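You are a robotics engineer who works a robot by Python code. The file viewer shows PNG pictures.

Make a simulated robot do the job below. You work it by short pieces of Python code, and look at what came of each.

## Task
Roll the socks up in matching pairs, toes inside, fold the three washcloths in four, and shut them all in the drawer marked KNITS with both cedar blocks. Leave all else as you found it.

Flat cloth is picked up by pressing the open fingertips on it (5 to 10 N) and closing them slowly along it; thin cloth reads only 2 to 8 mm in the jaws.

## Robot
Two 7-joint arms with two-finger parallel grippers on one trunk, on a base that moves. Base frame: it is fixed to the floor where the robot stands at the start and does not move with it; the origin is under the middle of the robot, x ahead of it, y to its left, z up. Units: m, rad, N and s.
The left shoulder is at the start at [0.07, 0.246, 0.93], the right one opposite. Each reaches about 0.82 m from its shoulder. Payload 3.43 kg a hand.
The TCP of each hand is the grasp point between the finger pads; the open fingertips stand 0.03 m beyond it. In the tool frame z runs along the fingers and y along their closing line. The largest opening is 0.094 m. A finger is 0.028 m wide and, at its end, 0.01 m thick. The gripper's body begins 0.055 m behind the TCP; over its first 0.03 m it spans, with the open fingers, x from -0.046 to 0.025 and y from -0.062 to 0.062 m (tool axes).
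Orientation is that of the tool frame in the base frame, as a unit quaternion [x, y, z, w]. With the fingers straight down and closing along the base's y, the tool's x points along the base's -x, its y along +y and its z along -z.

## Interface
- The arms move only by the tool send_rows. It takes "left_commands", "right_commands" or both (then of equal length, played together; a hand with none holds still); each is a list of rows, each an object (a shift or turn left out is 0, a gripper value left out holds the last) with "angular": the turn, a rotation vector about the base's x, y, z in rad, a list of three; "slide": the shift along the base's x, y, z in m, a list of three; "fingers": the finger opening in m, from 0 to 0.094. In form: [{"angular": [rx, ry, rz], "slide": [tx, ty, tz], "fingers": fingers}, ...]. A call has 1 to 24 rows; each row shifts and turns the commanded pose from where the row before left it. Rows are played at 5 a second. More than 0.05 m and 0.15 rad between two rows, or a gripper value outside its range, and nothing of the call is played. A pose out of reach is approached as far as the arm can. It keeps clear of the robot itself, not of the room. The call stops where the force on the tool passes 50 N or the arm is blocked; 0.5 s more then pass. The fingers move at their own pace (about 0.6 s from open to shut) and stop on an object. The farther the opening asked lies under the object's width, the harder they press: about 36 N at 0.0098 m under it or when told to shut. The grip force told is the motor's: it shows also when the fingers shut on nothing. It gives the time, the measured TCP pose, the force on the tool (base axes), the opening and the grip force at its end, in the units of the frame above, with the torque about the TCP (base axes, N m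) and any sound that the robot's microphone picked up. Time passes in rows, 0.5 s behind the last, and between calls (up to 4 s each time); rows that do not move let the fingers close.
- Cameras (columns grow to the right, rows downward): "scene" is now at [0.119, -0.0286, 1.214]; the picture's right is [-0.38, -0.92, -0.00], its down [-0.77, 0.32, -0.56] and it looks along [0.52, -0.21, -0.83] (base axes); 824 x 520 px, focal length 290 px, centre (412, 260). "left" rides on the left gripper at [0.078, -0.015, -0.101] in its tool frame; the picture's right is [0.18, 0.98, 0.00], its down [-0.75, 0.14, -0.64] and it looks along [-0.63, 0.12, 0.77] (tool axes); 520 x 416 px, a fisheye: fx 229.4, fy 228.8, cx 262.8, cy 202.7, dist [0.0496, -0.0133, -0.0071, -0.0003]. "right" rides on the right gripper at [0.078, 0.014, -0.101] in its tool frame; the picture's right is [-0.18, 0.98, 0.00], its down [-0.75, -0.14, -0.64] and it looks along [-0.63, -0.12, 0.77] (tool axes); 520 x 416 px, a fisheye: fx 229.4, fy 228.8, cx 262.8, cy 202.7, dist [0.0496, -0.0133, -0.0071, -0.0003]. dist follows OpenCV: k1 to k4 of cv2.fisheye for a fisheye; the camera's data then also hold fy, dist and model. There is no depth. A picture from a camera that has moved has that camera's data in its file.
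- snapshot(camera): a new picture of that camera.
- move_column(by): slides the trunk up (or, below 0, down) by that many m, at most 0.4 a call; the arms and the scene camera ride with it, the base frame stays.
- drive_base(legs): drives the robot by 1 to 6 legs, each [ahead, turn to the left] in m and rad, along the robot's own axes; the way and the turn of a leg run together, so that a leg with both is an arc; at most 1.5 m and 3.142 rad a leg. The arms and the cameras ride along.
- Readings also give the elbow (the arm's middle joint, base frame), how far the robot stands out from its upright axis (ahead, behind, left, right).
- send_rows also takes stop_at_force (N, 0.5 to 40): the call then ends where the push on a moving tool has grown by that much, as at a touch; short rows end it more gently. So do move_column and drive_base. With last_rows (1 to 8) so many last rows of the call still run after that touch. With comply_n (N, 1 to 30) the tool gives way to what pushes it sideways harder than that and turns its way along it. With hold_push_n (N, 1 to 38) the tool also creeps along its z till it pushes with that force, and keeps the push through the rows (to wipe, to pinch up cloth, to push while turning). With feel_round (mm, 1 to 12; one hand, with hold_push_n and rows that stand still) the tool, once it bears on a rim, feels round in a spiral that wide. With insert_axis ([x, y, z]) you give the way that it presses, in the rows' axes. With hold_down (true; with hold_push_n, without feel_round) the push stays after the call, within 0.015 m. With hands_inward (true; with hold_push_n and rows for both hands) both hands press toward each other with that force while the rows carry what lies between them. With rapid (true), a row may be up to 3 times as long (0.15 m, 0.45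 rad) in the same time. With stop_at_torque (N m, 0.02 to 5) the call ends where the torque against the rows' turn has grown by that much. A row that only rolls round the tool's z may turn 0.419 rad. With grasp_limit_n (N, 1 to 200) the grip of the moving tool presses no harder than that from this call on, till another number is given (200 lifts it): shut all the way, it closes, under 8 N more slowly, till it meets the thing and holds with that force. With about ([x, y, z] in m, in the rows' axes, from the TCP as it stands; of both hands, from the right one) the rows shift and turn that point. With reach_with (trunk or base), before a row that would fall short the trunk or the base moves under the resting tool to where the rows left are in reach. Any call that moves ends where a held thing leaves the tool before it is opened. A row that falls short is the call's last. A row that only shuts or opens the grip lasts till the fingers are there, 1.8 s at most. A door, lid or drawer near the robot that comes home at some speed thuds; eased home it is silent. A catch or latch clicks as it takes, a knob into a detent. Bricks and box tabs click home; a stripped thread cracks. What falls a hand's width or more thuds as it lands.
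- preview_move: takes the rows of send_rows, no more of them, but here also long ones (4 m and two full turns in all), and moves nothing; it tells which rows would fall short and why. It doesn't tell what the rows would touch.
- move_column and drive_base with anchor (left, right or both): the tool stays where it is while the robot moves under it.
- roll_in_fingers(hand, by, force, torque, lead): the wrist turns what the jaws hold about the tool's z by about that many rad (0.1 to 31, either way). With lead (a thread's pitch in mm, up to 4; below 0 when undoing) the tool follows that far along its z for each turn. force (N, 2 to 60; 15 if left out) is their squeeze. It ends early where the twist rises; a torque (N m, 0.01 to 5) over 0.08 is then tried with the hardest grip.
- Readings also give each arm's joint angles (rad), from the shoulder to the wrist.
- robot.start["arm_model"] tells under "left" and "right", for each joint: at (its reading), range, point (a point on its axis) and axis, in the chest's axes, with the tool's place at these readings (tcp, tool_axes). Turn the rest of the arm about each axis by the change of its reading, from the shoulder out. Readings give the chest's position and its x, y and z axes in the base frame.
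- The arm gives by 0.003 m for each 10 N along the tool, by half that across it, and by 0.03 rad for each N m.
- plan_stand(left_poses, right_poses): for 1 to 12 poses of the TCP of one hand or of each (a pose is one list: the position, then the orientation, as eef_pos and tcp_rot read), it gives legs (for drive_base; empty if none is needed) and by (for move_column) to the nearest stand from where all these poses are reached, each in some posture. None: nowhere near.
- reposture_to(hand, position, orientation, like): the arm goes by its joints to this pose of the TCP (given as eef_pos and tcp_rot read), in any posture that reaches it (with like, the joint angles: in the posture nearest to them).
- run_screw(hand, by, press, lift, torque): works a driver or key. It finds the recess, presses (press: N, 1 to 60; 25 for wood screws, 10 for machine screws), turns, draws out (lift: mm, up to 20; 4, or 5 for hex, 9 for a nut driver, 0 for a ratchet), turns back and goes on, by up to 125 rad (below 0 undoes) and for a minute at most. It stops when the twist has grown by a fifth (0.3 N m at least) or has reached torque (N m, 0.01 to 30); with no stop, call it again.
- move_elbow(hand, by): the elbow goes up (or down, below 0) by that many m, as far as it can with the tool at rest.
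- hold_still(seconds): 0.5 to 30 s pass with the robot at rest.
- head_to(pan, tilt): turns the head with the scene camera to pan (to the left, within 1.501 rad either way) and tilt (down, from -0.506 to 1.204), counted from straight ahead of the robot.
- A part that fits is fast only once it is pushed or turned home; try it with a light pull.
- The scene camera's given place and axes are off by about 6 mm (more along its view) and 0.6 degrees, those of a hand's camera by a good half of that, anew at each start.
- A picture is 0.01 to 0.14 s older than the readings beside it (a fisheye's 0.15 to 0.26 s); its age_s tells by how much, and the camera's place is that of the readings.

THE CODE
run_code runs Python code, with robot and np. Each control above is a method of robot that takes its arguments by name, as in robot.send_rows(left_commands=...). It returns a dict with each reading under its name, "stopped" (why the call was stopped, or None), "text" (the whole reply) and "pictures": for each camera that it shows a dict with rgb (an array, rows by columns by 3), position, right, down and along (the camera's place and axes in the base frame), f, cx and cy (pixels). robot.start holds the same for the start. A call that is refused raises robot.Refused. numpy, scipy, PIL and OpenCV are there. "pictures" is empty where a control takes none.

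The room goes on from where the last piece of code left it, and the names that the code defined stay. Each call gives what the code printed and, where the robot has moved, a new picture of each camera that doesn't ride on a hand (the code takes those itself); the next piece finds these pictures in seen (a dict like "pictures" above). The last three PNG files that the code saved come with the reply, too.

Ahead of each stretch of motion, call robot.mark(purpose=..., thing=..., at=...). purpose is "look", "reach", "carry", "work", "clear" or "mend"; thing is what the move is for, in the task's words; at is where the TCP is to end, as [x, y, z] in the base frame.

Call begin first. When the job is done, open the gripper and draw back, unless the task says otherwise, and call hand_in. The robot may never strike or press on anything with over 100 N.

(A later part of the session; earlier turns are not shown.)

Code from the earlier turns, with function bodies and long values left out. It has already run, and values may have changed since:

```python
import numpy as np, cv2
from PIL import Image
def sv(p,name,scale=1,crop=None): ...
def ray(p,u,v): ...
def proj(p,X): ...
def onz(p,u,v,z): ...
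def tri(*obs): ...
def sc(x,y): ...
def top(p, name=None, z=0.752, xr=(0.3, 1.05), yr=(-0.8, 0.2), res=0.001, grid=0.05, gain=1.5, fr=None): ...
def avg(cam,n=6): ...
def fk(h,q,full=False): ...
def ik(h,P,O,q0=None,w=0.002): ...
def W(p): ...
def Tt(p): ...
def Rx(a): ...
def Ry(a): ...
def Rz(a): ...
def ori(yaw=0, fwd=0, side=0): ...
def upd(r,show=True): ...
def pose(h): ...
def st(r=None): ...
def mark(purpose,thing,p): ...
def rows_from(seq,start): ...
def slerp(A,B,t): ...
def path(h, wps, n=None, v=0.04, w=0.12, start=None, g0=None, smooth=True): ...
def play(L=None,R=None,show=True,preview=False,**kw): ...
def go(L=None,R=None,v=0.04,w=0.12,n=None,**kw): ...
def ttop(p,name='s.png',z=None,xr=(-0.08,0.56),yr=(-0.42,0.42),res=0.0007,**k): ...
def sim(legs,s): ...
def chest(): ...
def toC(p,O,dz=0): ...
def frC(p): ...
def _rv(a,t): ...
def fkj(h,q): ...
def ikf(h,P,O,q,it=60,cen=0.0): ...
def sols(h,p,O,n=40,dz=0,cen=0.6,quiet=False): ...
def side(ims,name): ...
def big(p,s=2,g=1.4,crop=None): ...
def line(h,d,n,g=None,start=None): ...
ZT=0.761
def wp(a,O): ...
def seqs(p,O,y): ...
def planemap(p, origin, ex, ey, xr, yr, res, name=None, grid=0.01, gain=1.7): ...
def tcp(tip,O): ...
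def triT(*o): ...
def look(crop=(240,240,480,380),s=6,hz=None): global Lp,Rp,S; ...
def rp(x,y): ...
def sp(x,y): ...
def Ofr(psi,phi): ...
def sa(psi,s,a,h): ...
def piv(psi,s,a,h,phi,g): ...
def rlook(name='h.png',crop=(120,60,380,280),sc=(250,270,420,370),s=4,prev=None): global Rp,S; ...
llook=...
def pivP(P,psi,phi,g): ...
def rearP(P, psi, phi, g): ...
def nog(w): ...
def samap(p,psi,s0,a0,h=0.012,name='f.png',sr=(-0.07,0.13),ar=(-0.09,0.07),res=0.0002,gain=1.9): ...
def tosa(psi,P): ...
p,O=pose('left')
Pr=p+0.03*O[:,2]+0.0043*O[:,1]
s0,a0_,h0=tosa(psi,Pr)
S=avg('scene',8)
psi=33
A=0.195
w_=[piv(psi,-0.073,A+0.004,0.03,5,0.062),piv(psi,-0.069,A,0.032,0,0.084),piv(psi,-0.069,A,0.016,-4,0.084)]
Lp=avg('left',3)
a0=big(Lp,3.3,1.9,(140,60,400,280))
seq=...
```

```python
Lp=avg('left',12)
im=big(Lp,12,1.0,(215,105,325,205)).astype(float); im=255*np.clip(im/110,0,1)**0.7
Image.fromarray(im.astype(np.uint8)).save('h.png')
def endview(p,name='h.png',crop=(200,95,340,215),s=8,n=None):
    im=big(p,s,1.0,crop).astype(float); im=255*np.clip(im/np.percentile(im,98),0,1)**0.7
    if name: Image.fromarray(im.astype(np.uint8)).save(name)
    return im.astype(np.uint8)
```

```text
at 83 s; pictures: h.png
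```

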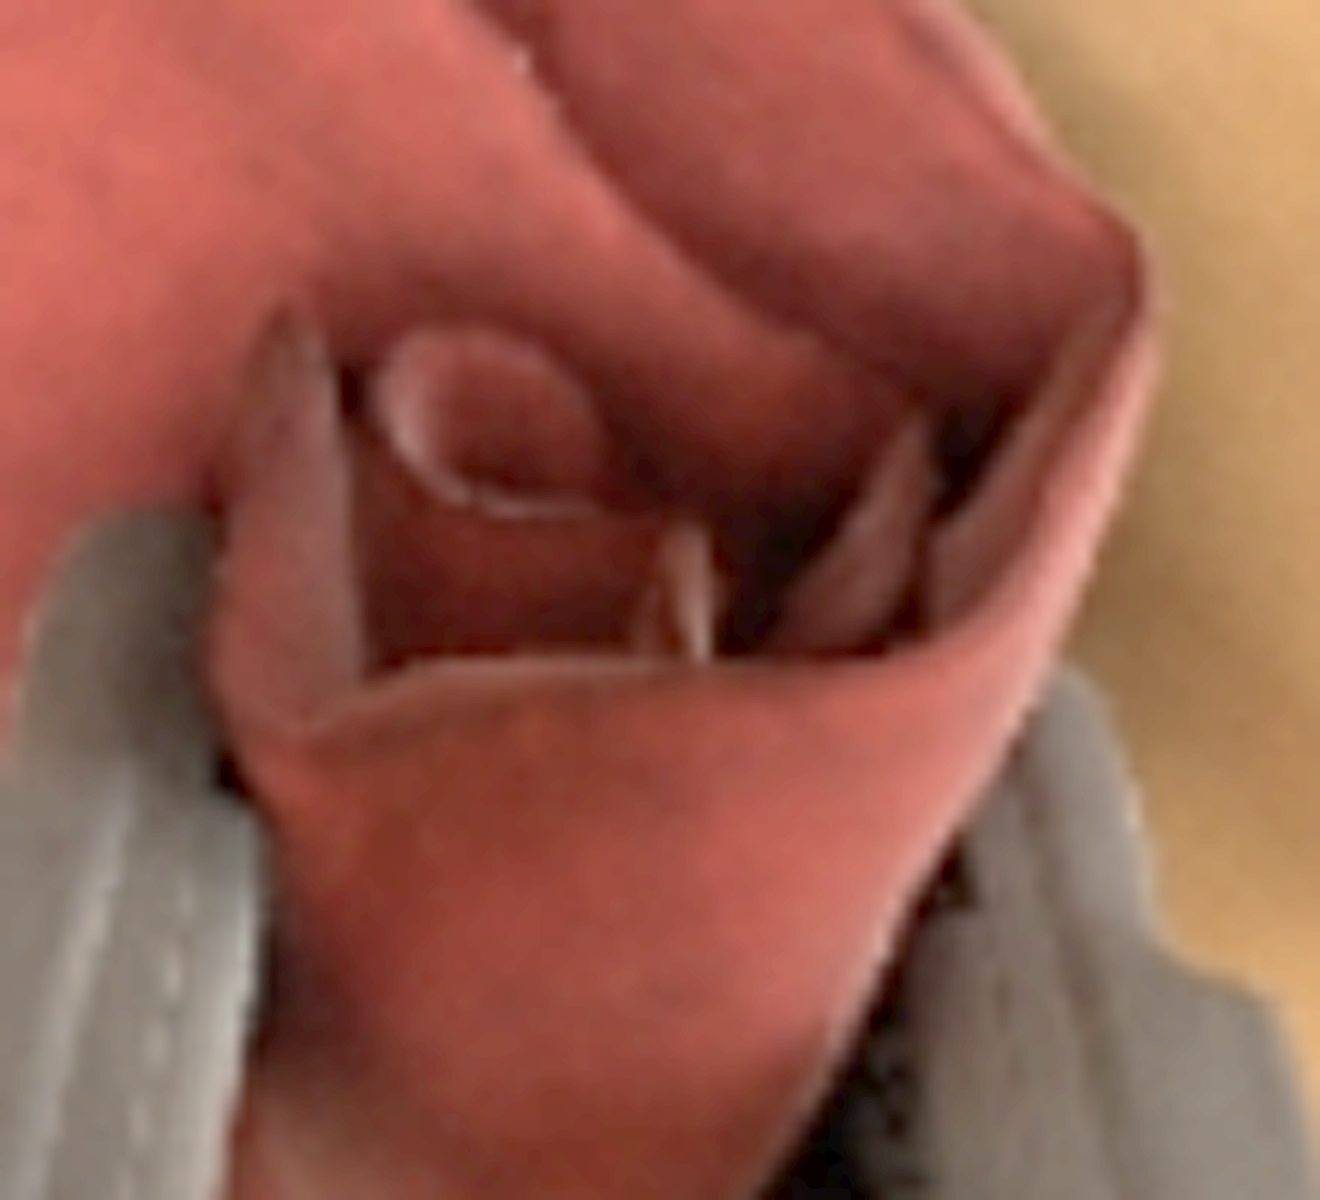

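```python
def cen(C,psi,phi,g,d):   # C: roll centre; d: how far the fingertips stand beyond it
    O=Ofr(psi,phi); return (np.asarray(C)+(d-0.03)*O[:,2],O,g)
p,O=pose('left');C0=p+0.018*O[:,2];print(C0-[0,0,ZT])
seq=[(p,O,0.028),(p,O,0.021),(p,O,0.015)]
mark('work','red socks',C0+[0,-0.02,0.03])
play(L=seq)
Lp=avg('left',4);e0=endview(Lp,None,(180,80,350,230),5)
w_=[cen(C0+[0.002,-0.008,0.008],22,22,None,0.012),cen(C0+[0.002,-0.022,0.006],5,52,None,0.012)]
go(L=w_,v=0.01,w=0.1)
Lp=avg('left',4);side([e0,endview(Lp,None,(180,80,350,230),5)],'h.png')
S=avg('scene',6);Image.fromarray(big(S,7,1.9,(290,290,440,390))).save('s.png')
```

```text
[0.08979528 0.2203998  0.02300047]
["left joints allow a turn about the tool's z of: [1.745, -5.411]"]
  L [0.0891 0.22   0.8023] z [ 0.    0.01 -1.  ] y [-0.54  0.84  0.  ] gap 0.0157 gF 1.4 F [-1.0, -0.1, 0.6] q [ 1.85  0.85  0.74  2.26  0.97  1.16 -1.46]
  R [ 0.1306 -0.2002  0.9698] z [-0.    0.26 -0.97] y [0.   0.97 0.26] gap 0.0539 gF 0.0 F [-0.1, 0.9, -0.1] q [ 2.17  1.34  0.96  2.27 -0.87 -1.51  1.29]
["left joints allow a turn about the tool's z of: [0.873, -5.76]"]
  L [0.093  0.184  0.8003] z [-0.08  0.78 -0.62] y [-0.05  0.62  0.79] gap 0.0154 gF 0.9 F [-2.3, -1.7, 0.4] q [ 1.79 -0.1   0.65  1.75  1.27  1.83 -2.04]
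  R [ 0.1306 -0.2003  0.9698] z [-0.01  0.26 -0.97] y [0.   0.97 0.26] gap 0.0539 gF 0.0 F [0.0, 0.6, -0.3] q [ 2.17  1.34  0.96  2.27 -0.87 -1.51  1.29]
at 87 s; pictures: scene, h.png, s.png
```

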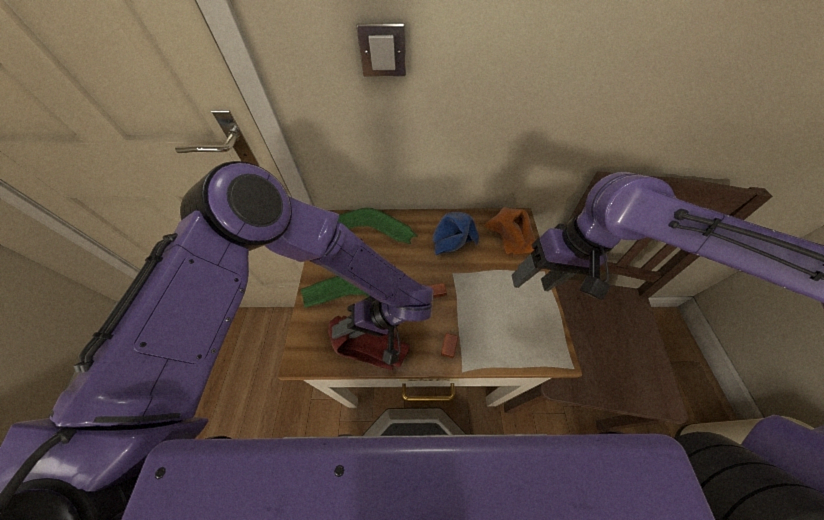

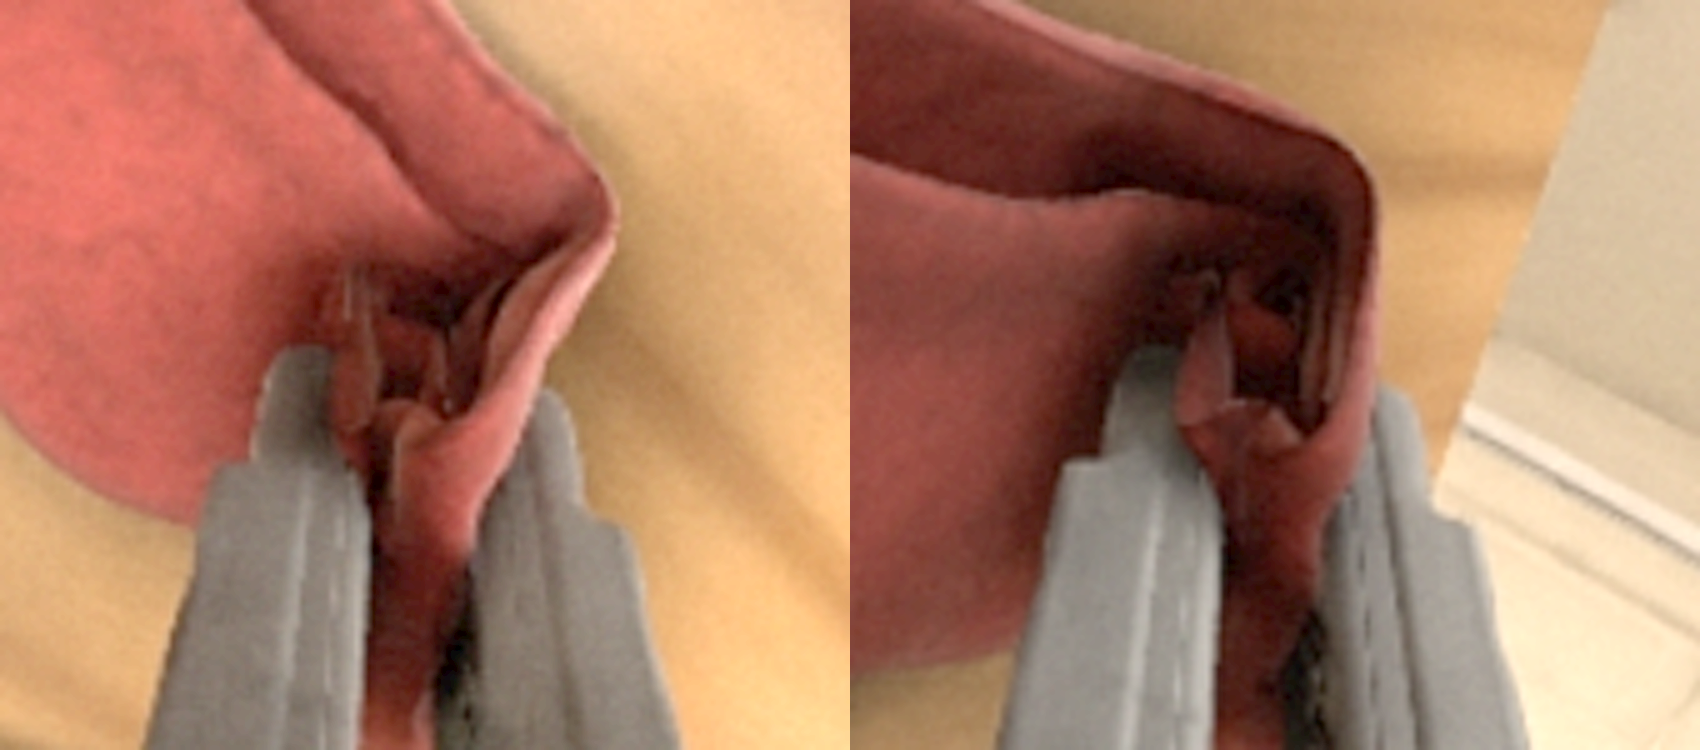

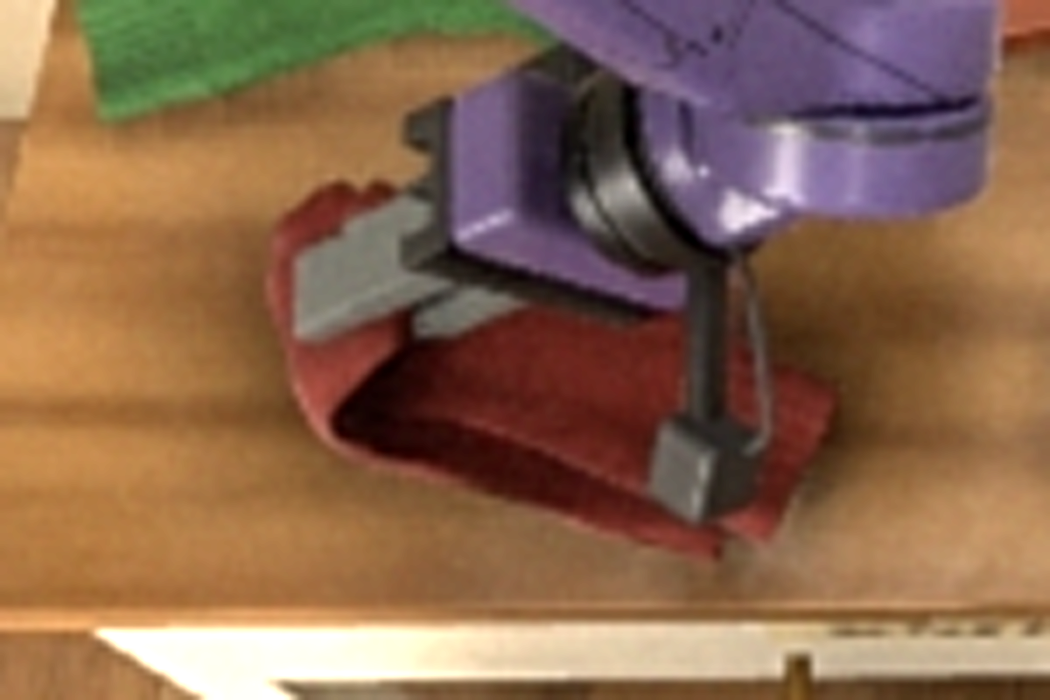

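```python
psi=5
p,O=pose('left');Pr=p+0.03*O[:,2]+0.0077*O[:,1];s0,a0_,h0=tosa(psi,Pr);print(s0,a0_,h0)
seq=[rearP(sa(psi,s0+ds,a0_,h),psi,ph,g) for ds,h,ph,g in [(0.001,0.033,42,0.021),(0.003,0.034,34,0.028),(0.006,0.033,26,0.036),(0.010,0.031,19,0.045),(0.014,0.029,14,0.054),(0.018,0.027,10,0.062)]]
mark('work','red socks',seq[-1][0])
play(L=seq)
def l2(prev=None):
    global Lp,S
    Lp=avg('left',5);e=endview(Lp,None,(170,70,380,240),4.5);side(([prev] if prev is not None else [])+[e],'h.png')
    S=avg('scene',6);Image.fromarray(big(S,7,1.9,(290,290,440,390))).save('s.png')
    return e
e0=l2()
ttop(Lp,'f.png',z=0.78,xr=(-0.01,0.2),yr=(0.04,0.28),res=0.0003,grid=0.01,gain=1.9);
```

```text
-0.20358096014922625 0.10846787807916798 0.026832772858909393
Traceback (most recent call last):
  File "code40", line 6, in <module>
    play(L=seq)
    ~~~~^^^^^^^
  File "code5", line 59, in play
    r=upd(robot.send_rows(**{k:x[i:i+sz] for k,x in d.items()},**kw),False)
          ~~~~~~~~~~~~~~~^^^^^^^^^^^^^^^^^^^^^^^^^^^^^^^^^^^^^^^^^^^
Refused: row 1 steps farther than a row can; nothing moved
at 87 s; pictures: scene
```

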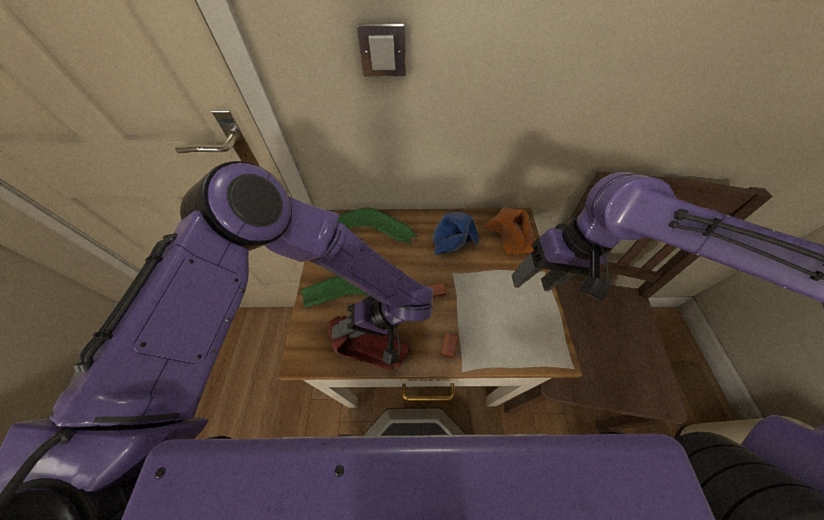

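```python
seq=[rearP(sa(psi,s0+ds,a0_,h),psi,ph,g) for ds,h,ph,g in [(0.0005,0.030,46,0.019),(0.0015,0.033,39,0.023),(0.003,0.034,32,0.029),(0.006,0.033,25,0.037),(0.010,0.031,19,0.045),(0.014,0.029,14,0.054),(0.018,0.027,10,0.062)]]
play(L=seq)
def l2(prev=None):
    global Lp,S
    Lp=avg('left',5);e=endview(Lp,None,(170,70,380,240),4.5);side(([prev] if prev is not None else [])+[e],'h.png')
    S=avg('scene',6);Image.fromarray(big(S,7,1.9,(290,290,440,390))).save('s.png')
    return e
e0=l2()
ttop(Lp,'f.png',z=0.78,xr=(-0.01,0.2),yr=(0.04,0.28),res=0.0003,grid=0.01,gain=1.9);
```

```text
["left joints allow a turn about the tool's z of: [1.222, -6.283]"]
  L [0.0956 0.1591 0.8127] z [-0.01  0.17 -0.99] y [-0.09  0.98  0.17] gap 0.0623 gF 0.1 F [-1.3, 0.5, 0.5] q [ 1.84  0.48  0.84  2.13  1.1   1.31 -1.82]
  R [ 0.1305 -0.2     0.9699] z [-0.    0.26 -0.97] y [0.   0.97 0.26] gap 0.0539 gF 0.0 F [0.0, 0.6, -0.4] q [ 2.17  1.34  0.96  2.27 -0.88 -1.5   1.29]
at 89 s; pictures: scene, h.png, s.png, f.png
```

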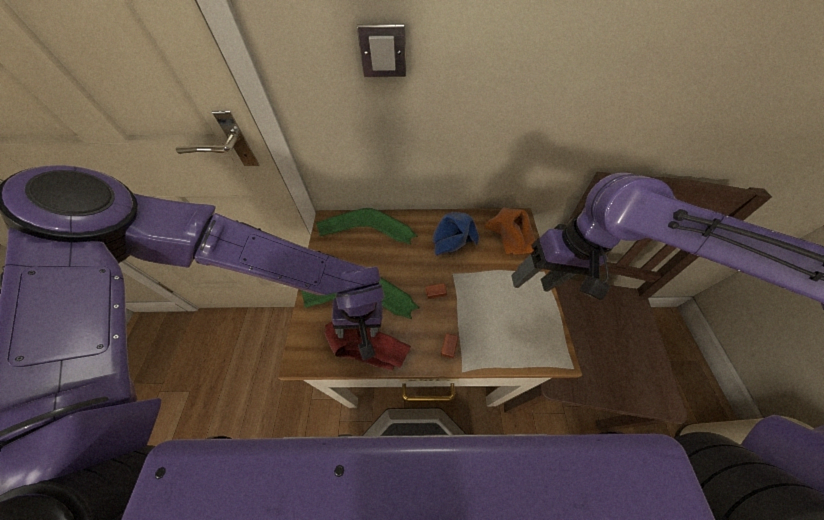

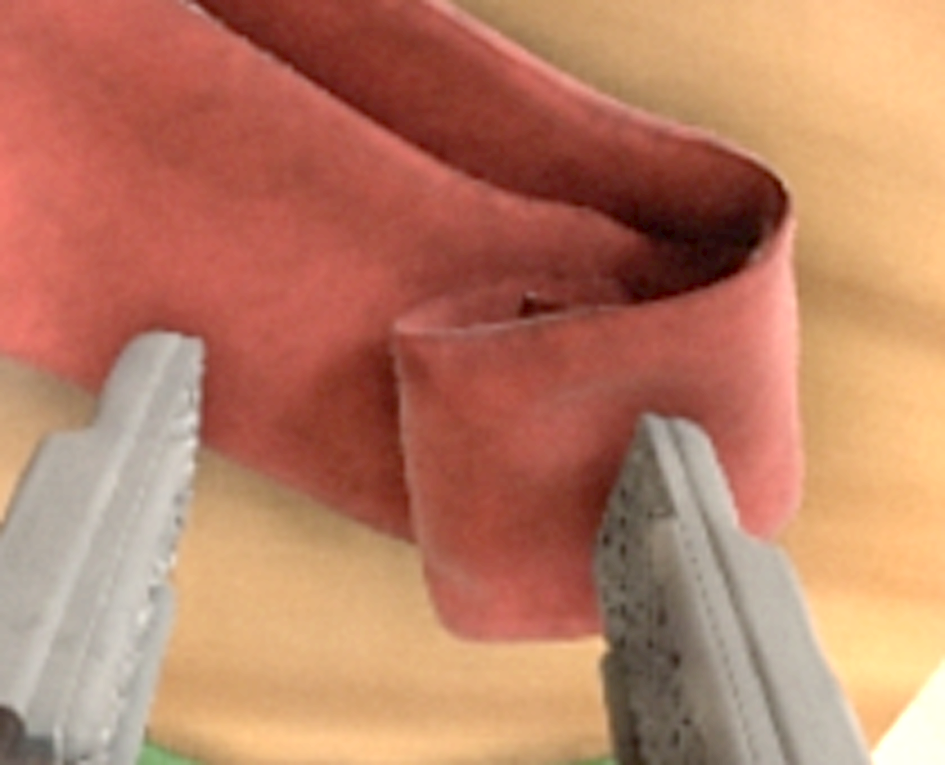

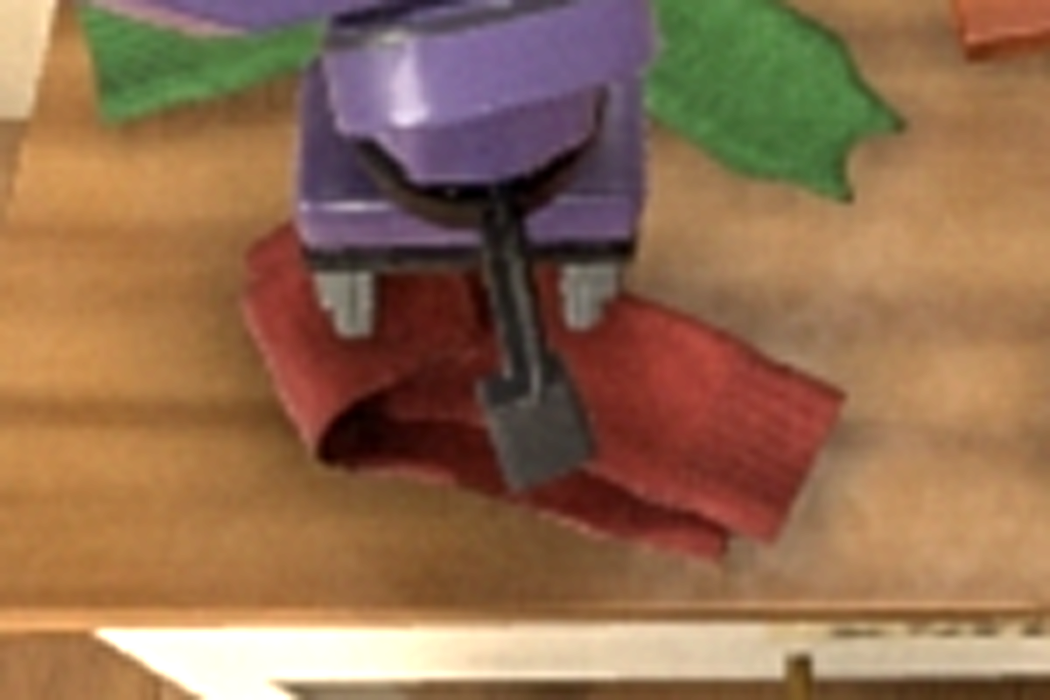

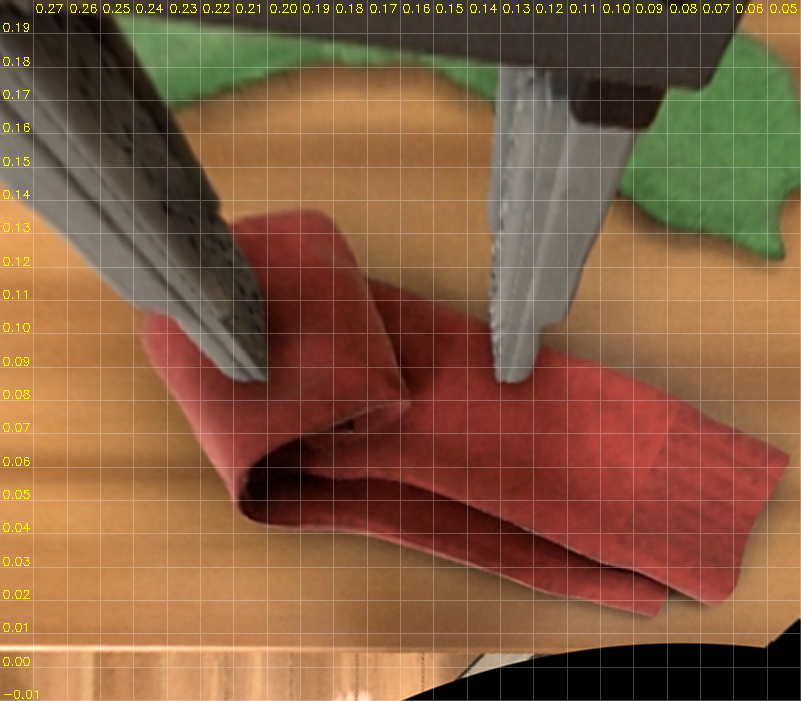

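```python
psi=25;A=0.168
w_=[piv(18,-0.105,0.152,0.034,5,0.066),piv(psi,-0.091,A,0.036,0,0.078),piv(psi,-0.091,A,0.014,-4,0.078)]
w_[0]=(pose('left')[0]+[0,0.006,0.013],slerp(pose('left')[1],w_[1][1],0.4),0.068)
mark('reach','red socks',w_[-1][0])
go(L=w_,v=0.012,show=False)
Lp=avg('left',3);e0=endview(Lp,None,(170,70,380,240),3.5)
seq=[piv(psi,s,A,h,ph,g) for s,h,ph,g in [(-0.096,0.013,-4,0.068),(-0.101,0.012,-4,0.058),(-0.106,0.011,-3,0.049),(-0.111,0.011,-2,0.040),(-0.116,0.011,0,0.031),(-0.121,0.011,0,0.023),(-0.125,0.011,0,0.015)]]
mark('work','red socks',[0.076,0.135,0.80])
play(L=seq)
Lp=avg('left',3);e1=endview(Lp,None,(170,70,380,240),3.5)
p,O=pose('left');C0=p+0.018*O[:,2];print(C0-[0,0,ZT])
w_=[cen([0.088,0.185,ZT+0.04],8,20,None,0.012),cen([0.078,0.165,ZT+0.04],-15,42,None,0.012),cen([0.072,0.152,ZT+0.029],-30,54,None,0.012)]
r=go(L=w_,v=0.01,w=0.11,preview=True)
side([e0,e1],'h.png')
```

```text
["left joints allow a turn about the tool's z of: [1.571, -5.76]"]
  L [0.0926 0.2005 0.8019] z [ 0.   -0.01 -1.  ] y [-0.42  0.91 -0.01] gap 0.0159 gF 3.0 F [-0.4, -0.1, 1.8] q [ 1.82  0.79  0.78  2.23  1.    1.15 -1.56]
  R [ 0.1305 -0.2001  0.9699] z [-0.    0.26 -0.97] y [0.   0.97 0.26] gap 0.0539 gF 0.1 F [0.0, 0.5, -0.5] q [ 2.17  1.34  0.96  2.27 -0.88 -1.5   1.29]
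[0.09263526 0.20038218 0.02290036]
every row is in reach
at 93 s; pictures: scene, h.png
```

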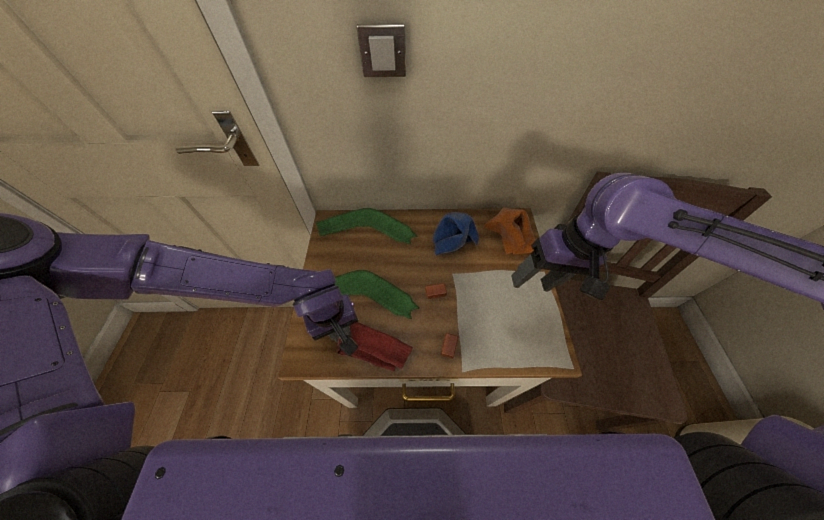

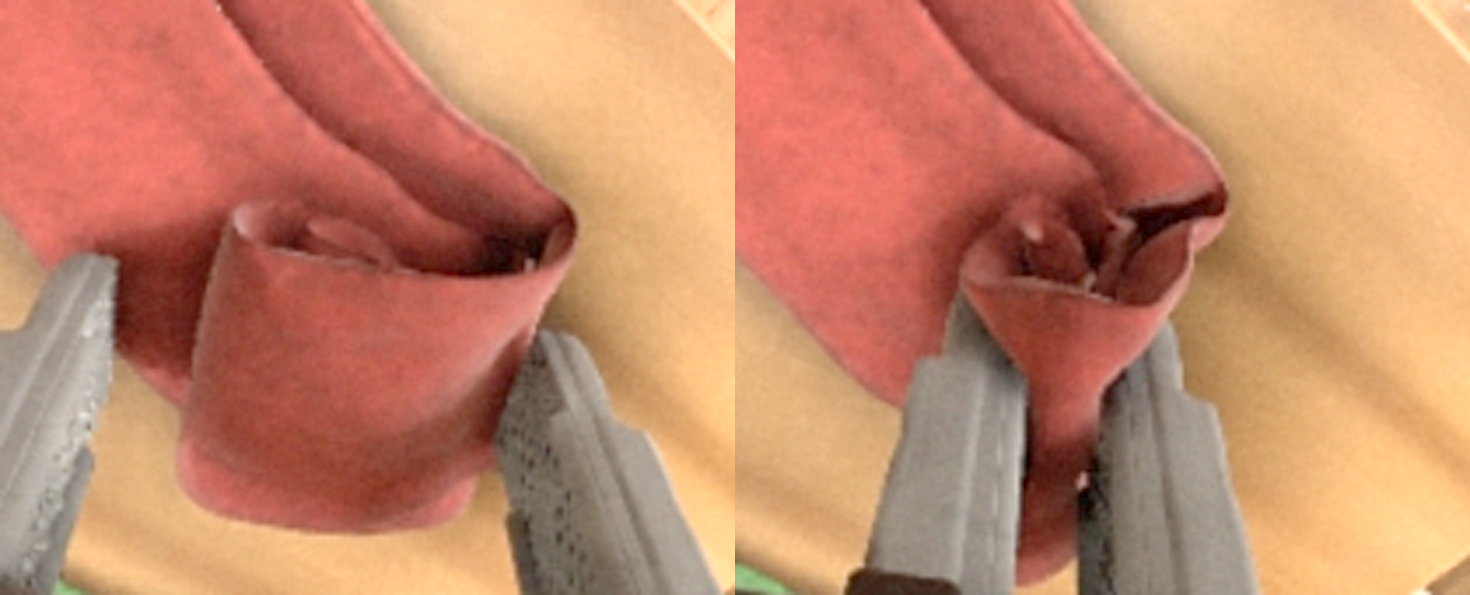

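```python
go(L=w_,v=0.01,w=0.11)
e0=l2()
```

```text
["left joints allow a turn about the tool's z of: [0.698, -5.934]"]
  L [0.0651 0.1395 0.7996] z [ 0.41  0.7  -0.59] y [0.3  0.51 0.81] gap 0.0157 gF 1.4 F [-2.2, -0.5, 1.7] q [ 1.8  -0.32  0.69  1.94  0.94  1.87 -2.09]
  R [ 0.1305 -0.2001  0.9698] z [-0.    0.26 -0.97] y [0.   0.97 0.26] gap 0.0539 gF 0.1 F [0.0, 0.4, -0.5] q [ 2.17  1.34  0.96  2.27 -0.88 -1.5   1.29]
at 96 s; pictures: scene, h.png, s.png
```

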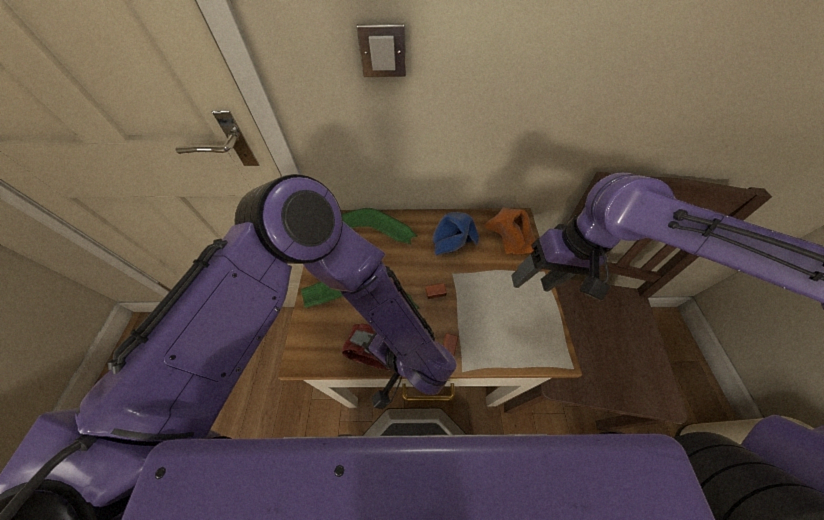

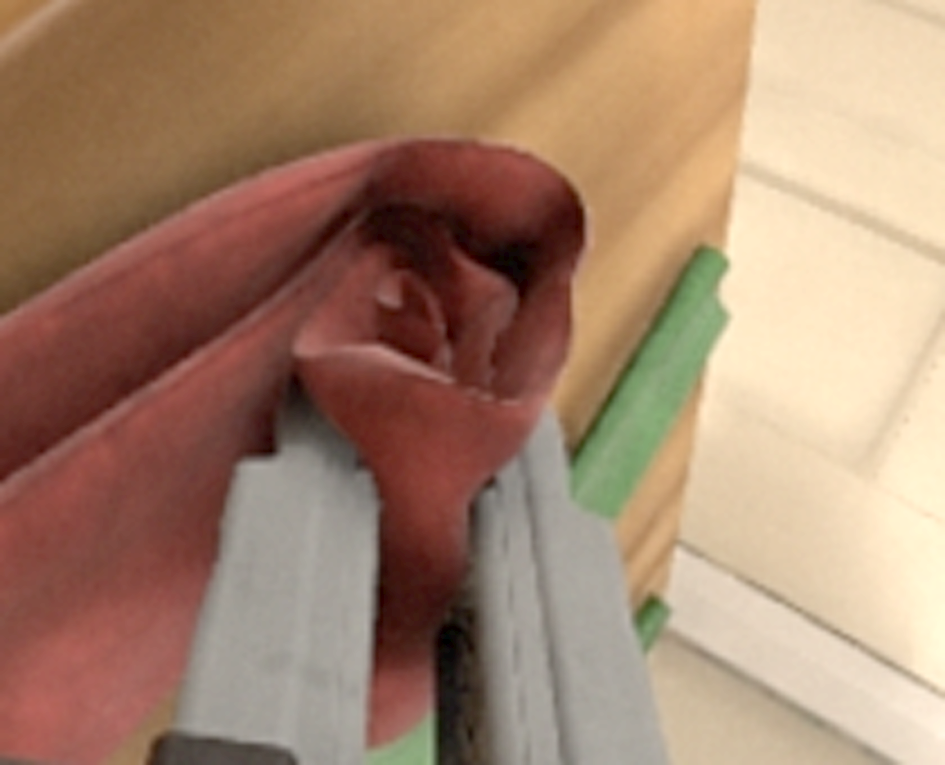

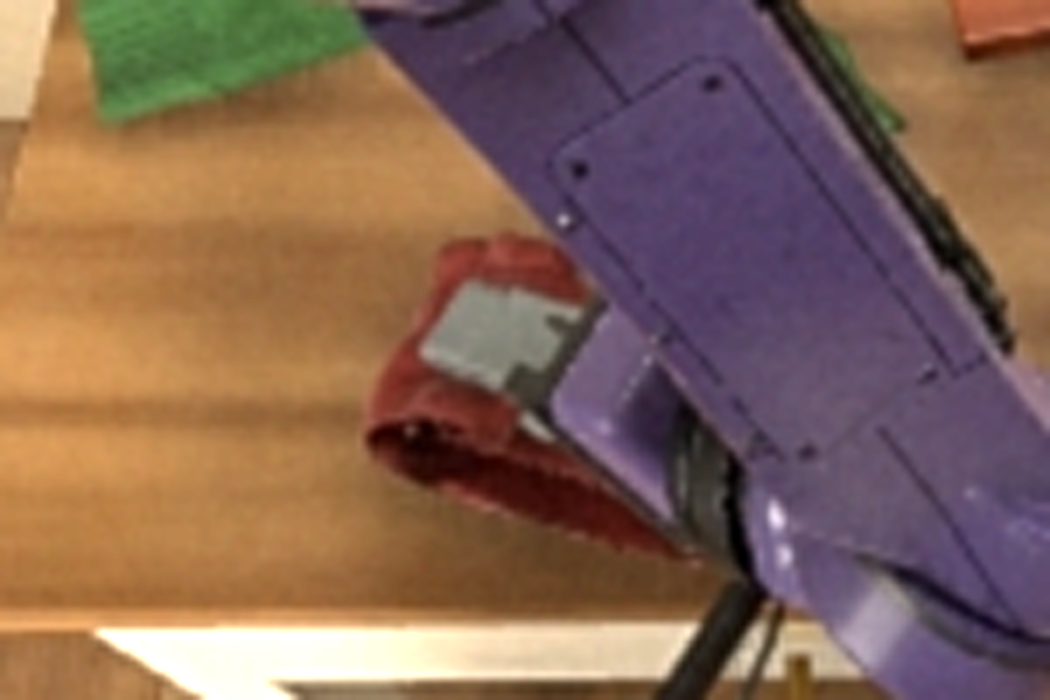

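```python
psi=-28
p,O=pose('left');Pr=p+0.03*O[:,2]+0.0078*O[:,1];s0,a0_,h0=tosa(psi,Pr);print(s0,a0_,h0)
seq=[rearP(sa(psi,s0+ds,a0_,h),psi,ph,g) for ds,h,ph,g in [(0.0005,0.030,48,0.019),(0.0015,0.033,41,0.023),(0.003,0.033,34,0.028),(0.006,0.032,27,0.035),(0.010,0.030,20,0.043),(0.014,0.028,14,0.052),(0.018,0.026,10,0.06),(0.024,0.024,8,0.062)]]
mark('work','red socks',seq[-1][0])
play(L=seq)
e0=l2()
ttop(Lp,'f.png',z=0.78,xr=(-0.03,0.18),yr=(0.0,0.24),res=0.0003,grid=0.01,gain=1.9);
```

```text
-0.1825581526996246 -0.006937499083798995 0.027305112924873587
["left joints allow a turn about the tool's z of: [1.047, -6.283]"]
  L [0.0516 0.1123 0.811 ] z [ 0.07  0.12 -0.99] y [0.47 0.87 0.14] gap 0.0626 gF 0.5 F [-1.4, -0.2, -0.2] q [ 1.74  0.4   0.94  2.23  0.9   1.39 -2.16]
  R [ 0.1305 -0.2001  0.9699] z [-0.    0.26 -0.97] y [0.   0.97 0.26] gap 0.0539 gF 0.2 F [-0.1, 0.8, -0.2] q [ 2.17  1.34  0.96  2.27 -0.87 -1.51  1.29]
at 98 s; pictures: scene, h.png, s.png, f.png
```

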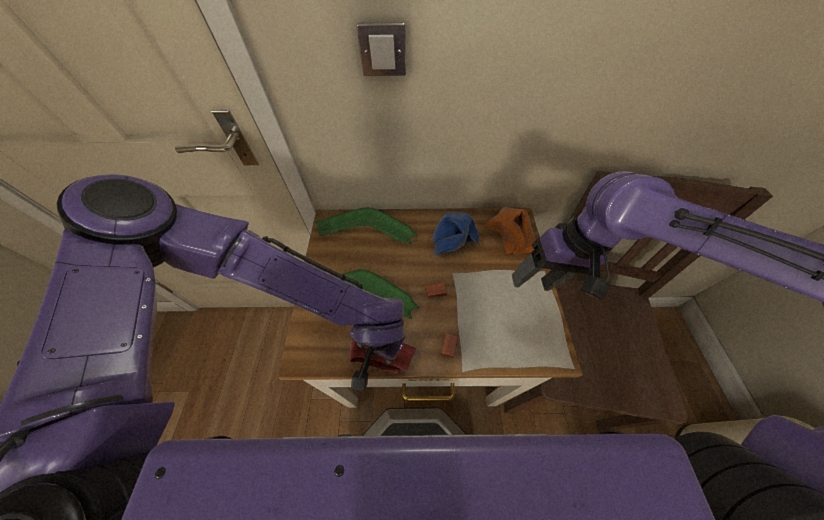

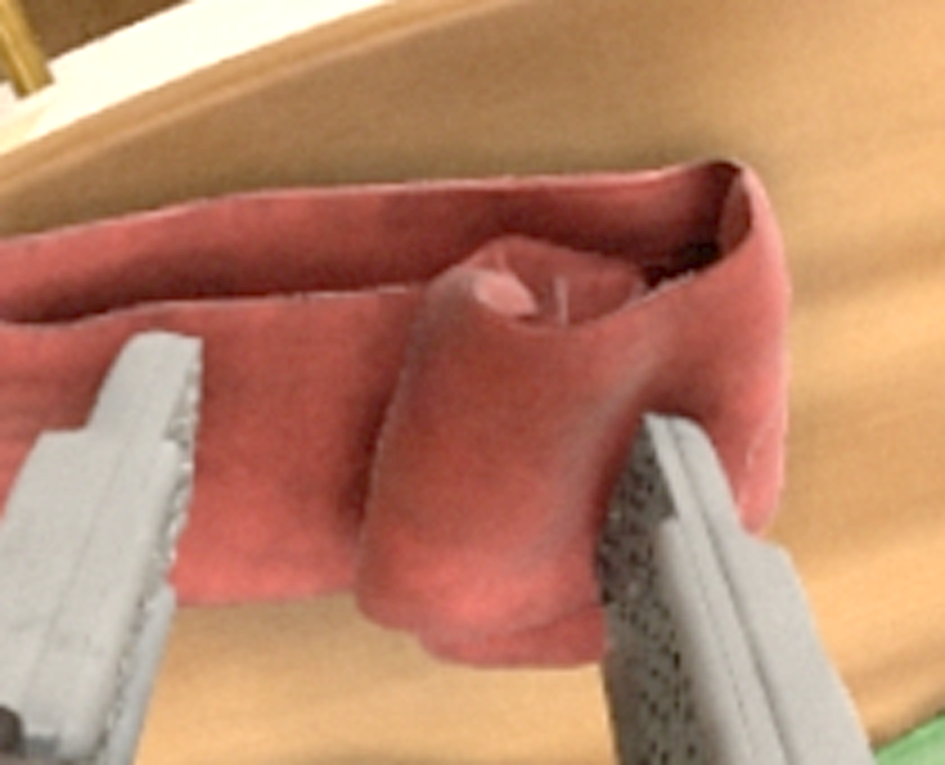

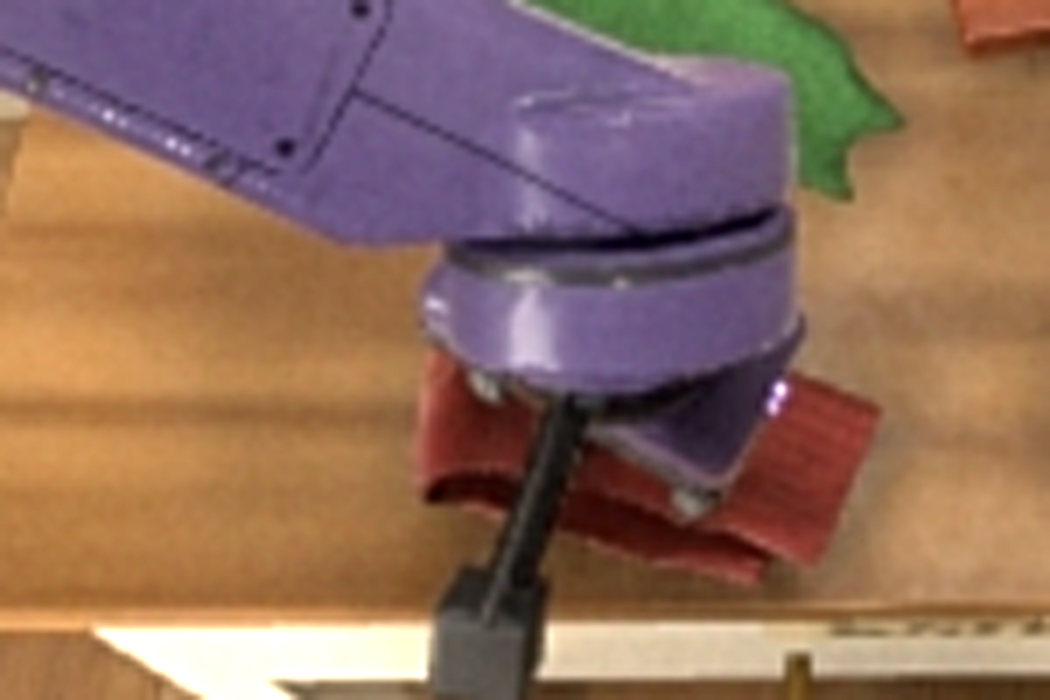

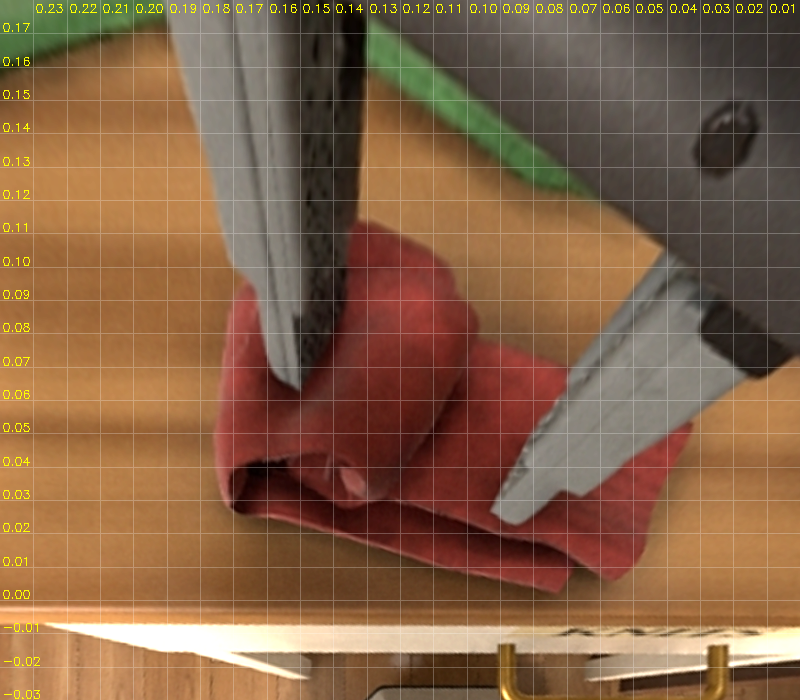

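```python
psi=-24
p,O=pose('left');Pr=p+0.03*O[:,2]+0.031*O[:,1];s0,a0_,h0=tosa(psi,Pr);print(s0,a0_,h0)
seq=[rearP(sa(psi,s0+ds,a0_-0.002,h),psi,ph,0.062) for ds,h,ph in [(0.005,0.024,7),(0.011,0.025,6),(0.017,0.026,6),(0.023,0.026,6),(0.029,0.026,6),(0.035,0.025,6)]]
mark('work','red socks',seq[-1][0])
play(L=seq)
e0=l2(e0)
ttop(Lp,'f.png',z=0.78,xr=(-0.03,0.18),yr=(0.0,0.24),res=0.0003,grid=0.01,gain=1.9);
```

```text
-0.1584037713040701 0.004080854583406492 0.024692666459467882
["left joints allow a turn about the tool's z of: [1.047, -6.283]"]
  L [0.0381 0.0813 0.8121] z [ 0.04  0.09 -0.99] y [0.4  0.91 0.1 ] gap 0.0626 gF 0.1 F [-1.0, 0.7, 1.0] q [ 1.68  0.33  1.    2.2   0.93  1.4  -2.06]
  R [ 0.1306 -0.2003  0.9698] z [-0.01  0.26 -0.97] y [0.   0.97 0.26] gap 0.0539 gF 0.0 F [-0.1, 1.0, -0.3] q [ 2.17  1.34  0.96  2.27 -0.87 -1.51  1.29]
at 100 s; pictures: scene, h.png, s.png, f.png
```

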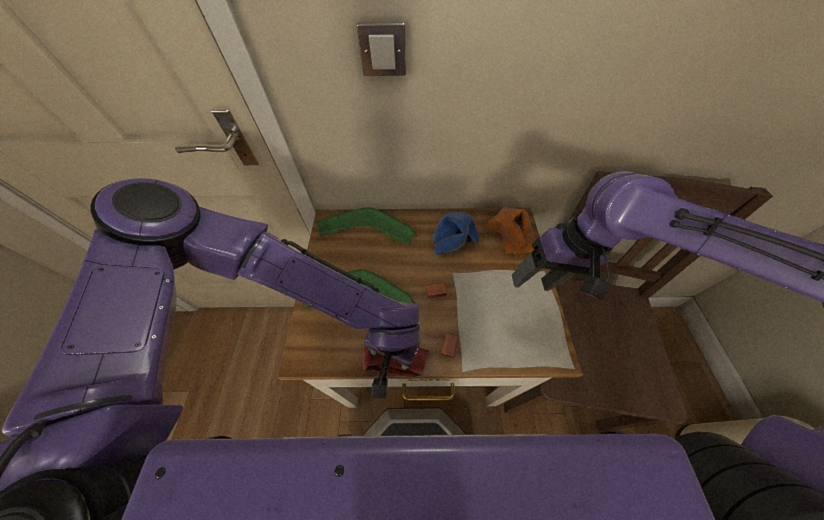

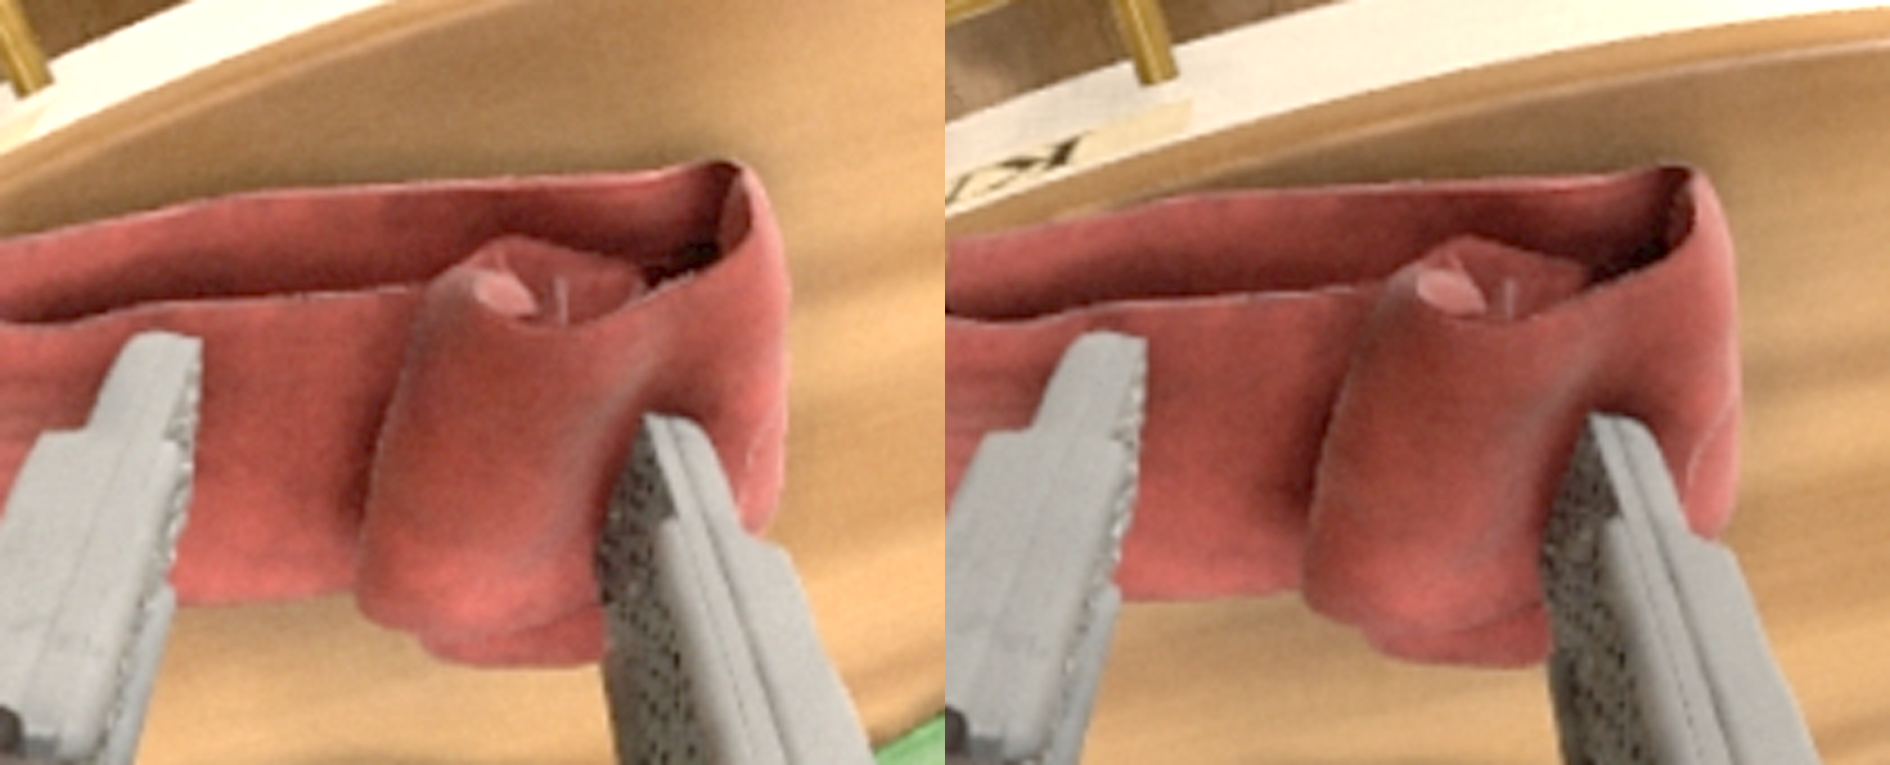

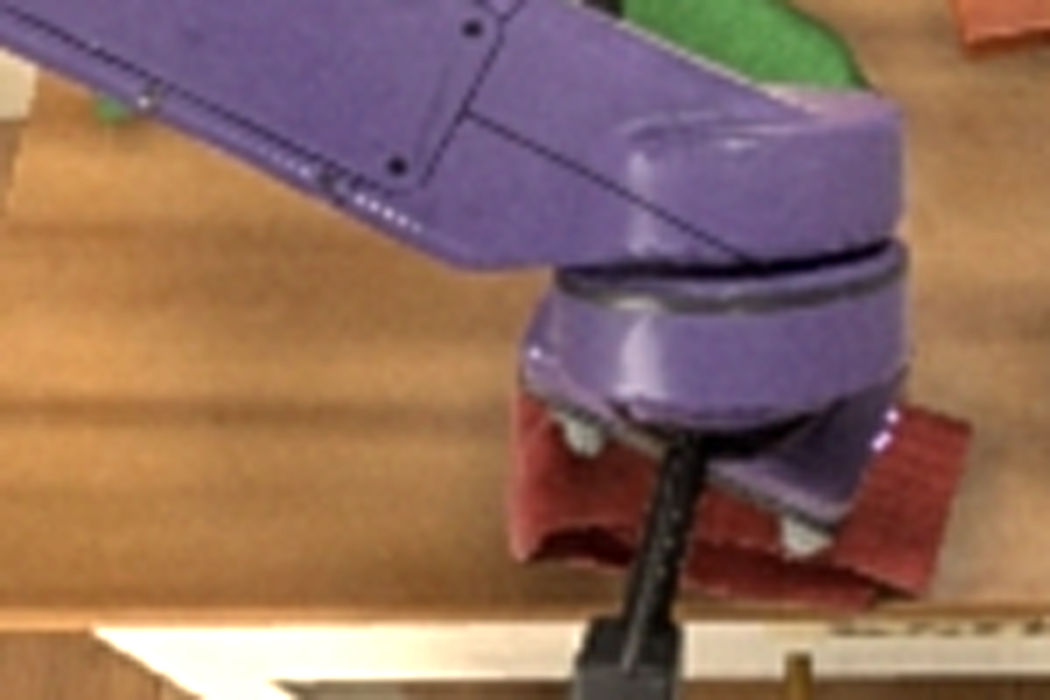

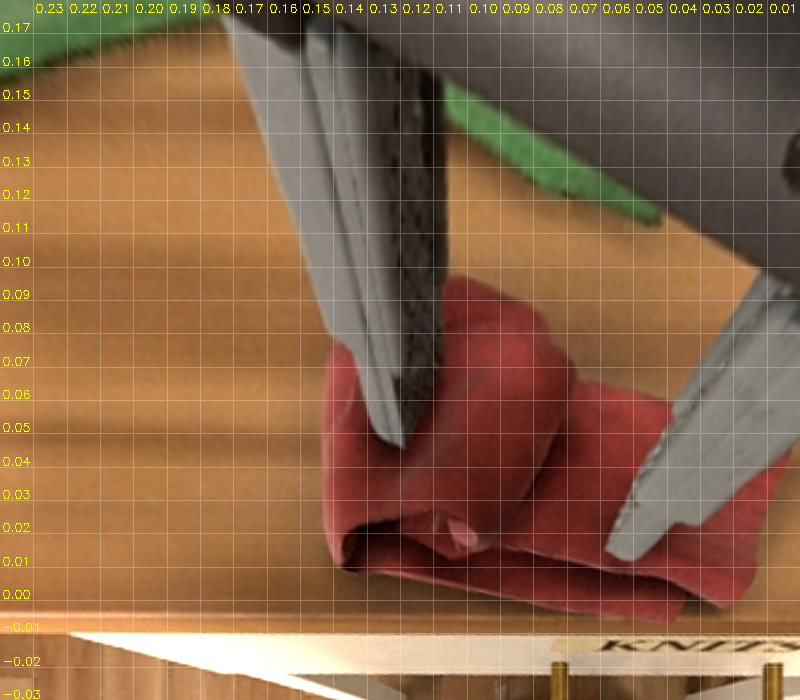

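```python
psi=-22;A=0.008
p,O=pose('left')
w_=[(p+[0,0,0.016],O,0.066),rearP(sa(psi,-0.166,A,0.036),psi,-6,0.082),rearP(sa(psi,-0.166,A,0.006),psi,-12,0.082)]
mark('reach','red socks',w_[-1][0])
go(L=w_,v=0.014,show=False)
Lp=avg('left',3);e0=endview(Lp,None,(170,70,380,240),3.5)
seq=[rearP(sa(psi,s,A,h),psi,ph,g) for s,h,ph,g in [(-0.160,0.006,-12,0.072),(-0.154,0.006,-13,0.063),(-0.148,0.0065,-14,0.054),(-0.142,0.007,-16,0.046),(-0.136,0.007,-18,0.038),(-0.131,0.007,-20,0.03),(-0.127,0.007,-22,0.024),(-0.125,0.007,-22,0.019)]]
mark('work','red socks',[0.09,0.17,0.80])
play(L=seq)
Lp=avg('left',3);e1=endview(Lp,None,(170,70,380,240),3.5);side([e0,e1],'h.png')
```

```text
["left joints allow a turn about the tool's z of: [0.698, -6.283]"]
  L [0.0556 0.1151 0.8001] z [-0.14 -0.35 -0.93] y [ 0.35  0.86 -0.38] gap 0.0194 gF 1.3 F [0.7, 1.0, 1.5] q [ 1.52  0.84  1.03  2.22  1.17  0.94 -2.44]
  R [ 0.1306 -0.1999  0.9699] z [-0.    0.26 -0.97] y [0.   0.97 0.26] gap 0.0539 gF 0.0 F [-0.1, 0.9, -0.4] q [ 2.17  1.34  0.96  2.27 -0.87 -1.51  1.29]
at 104 s; pictures: scene, h.png
```

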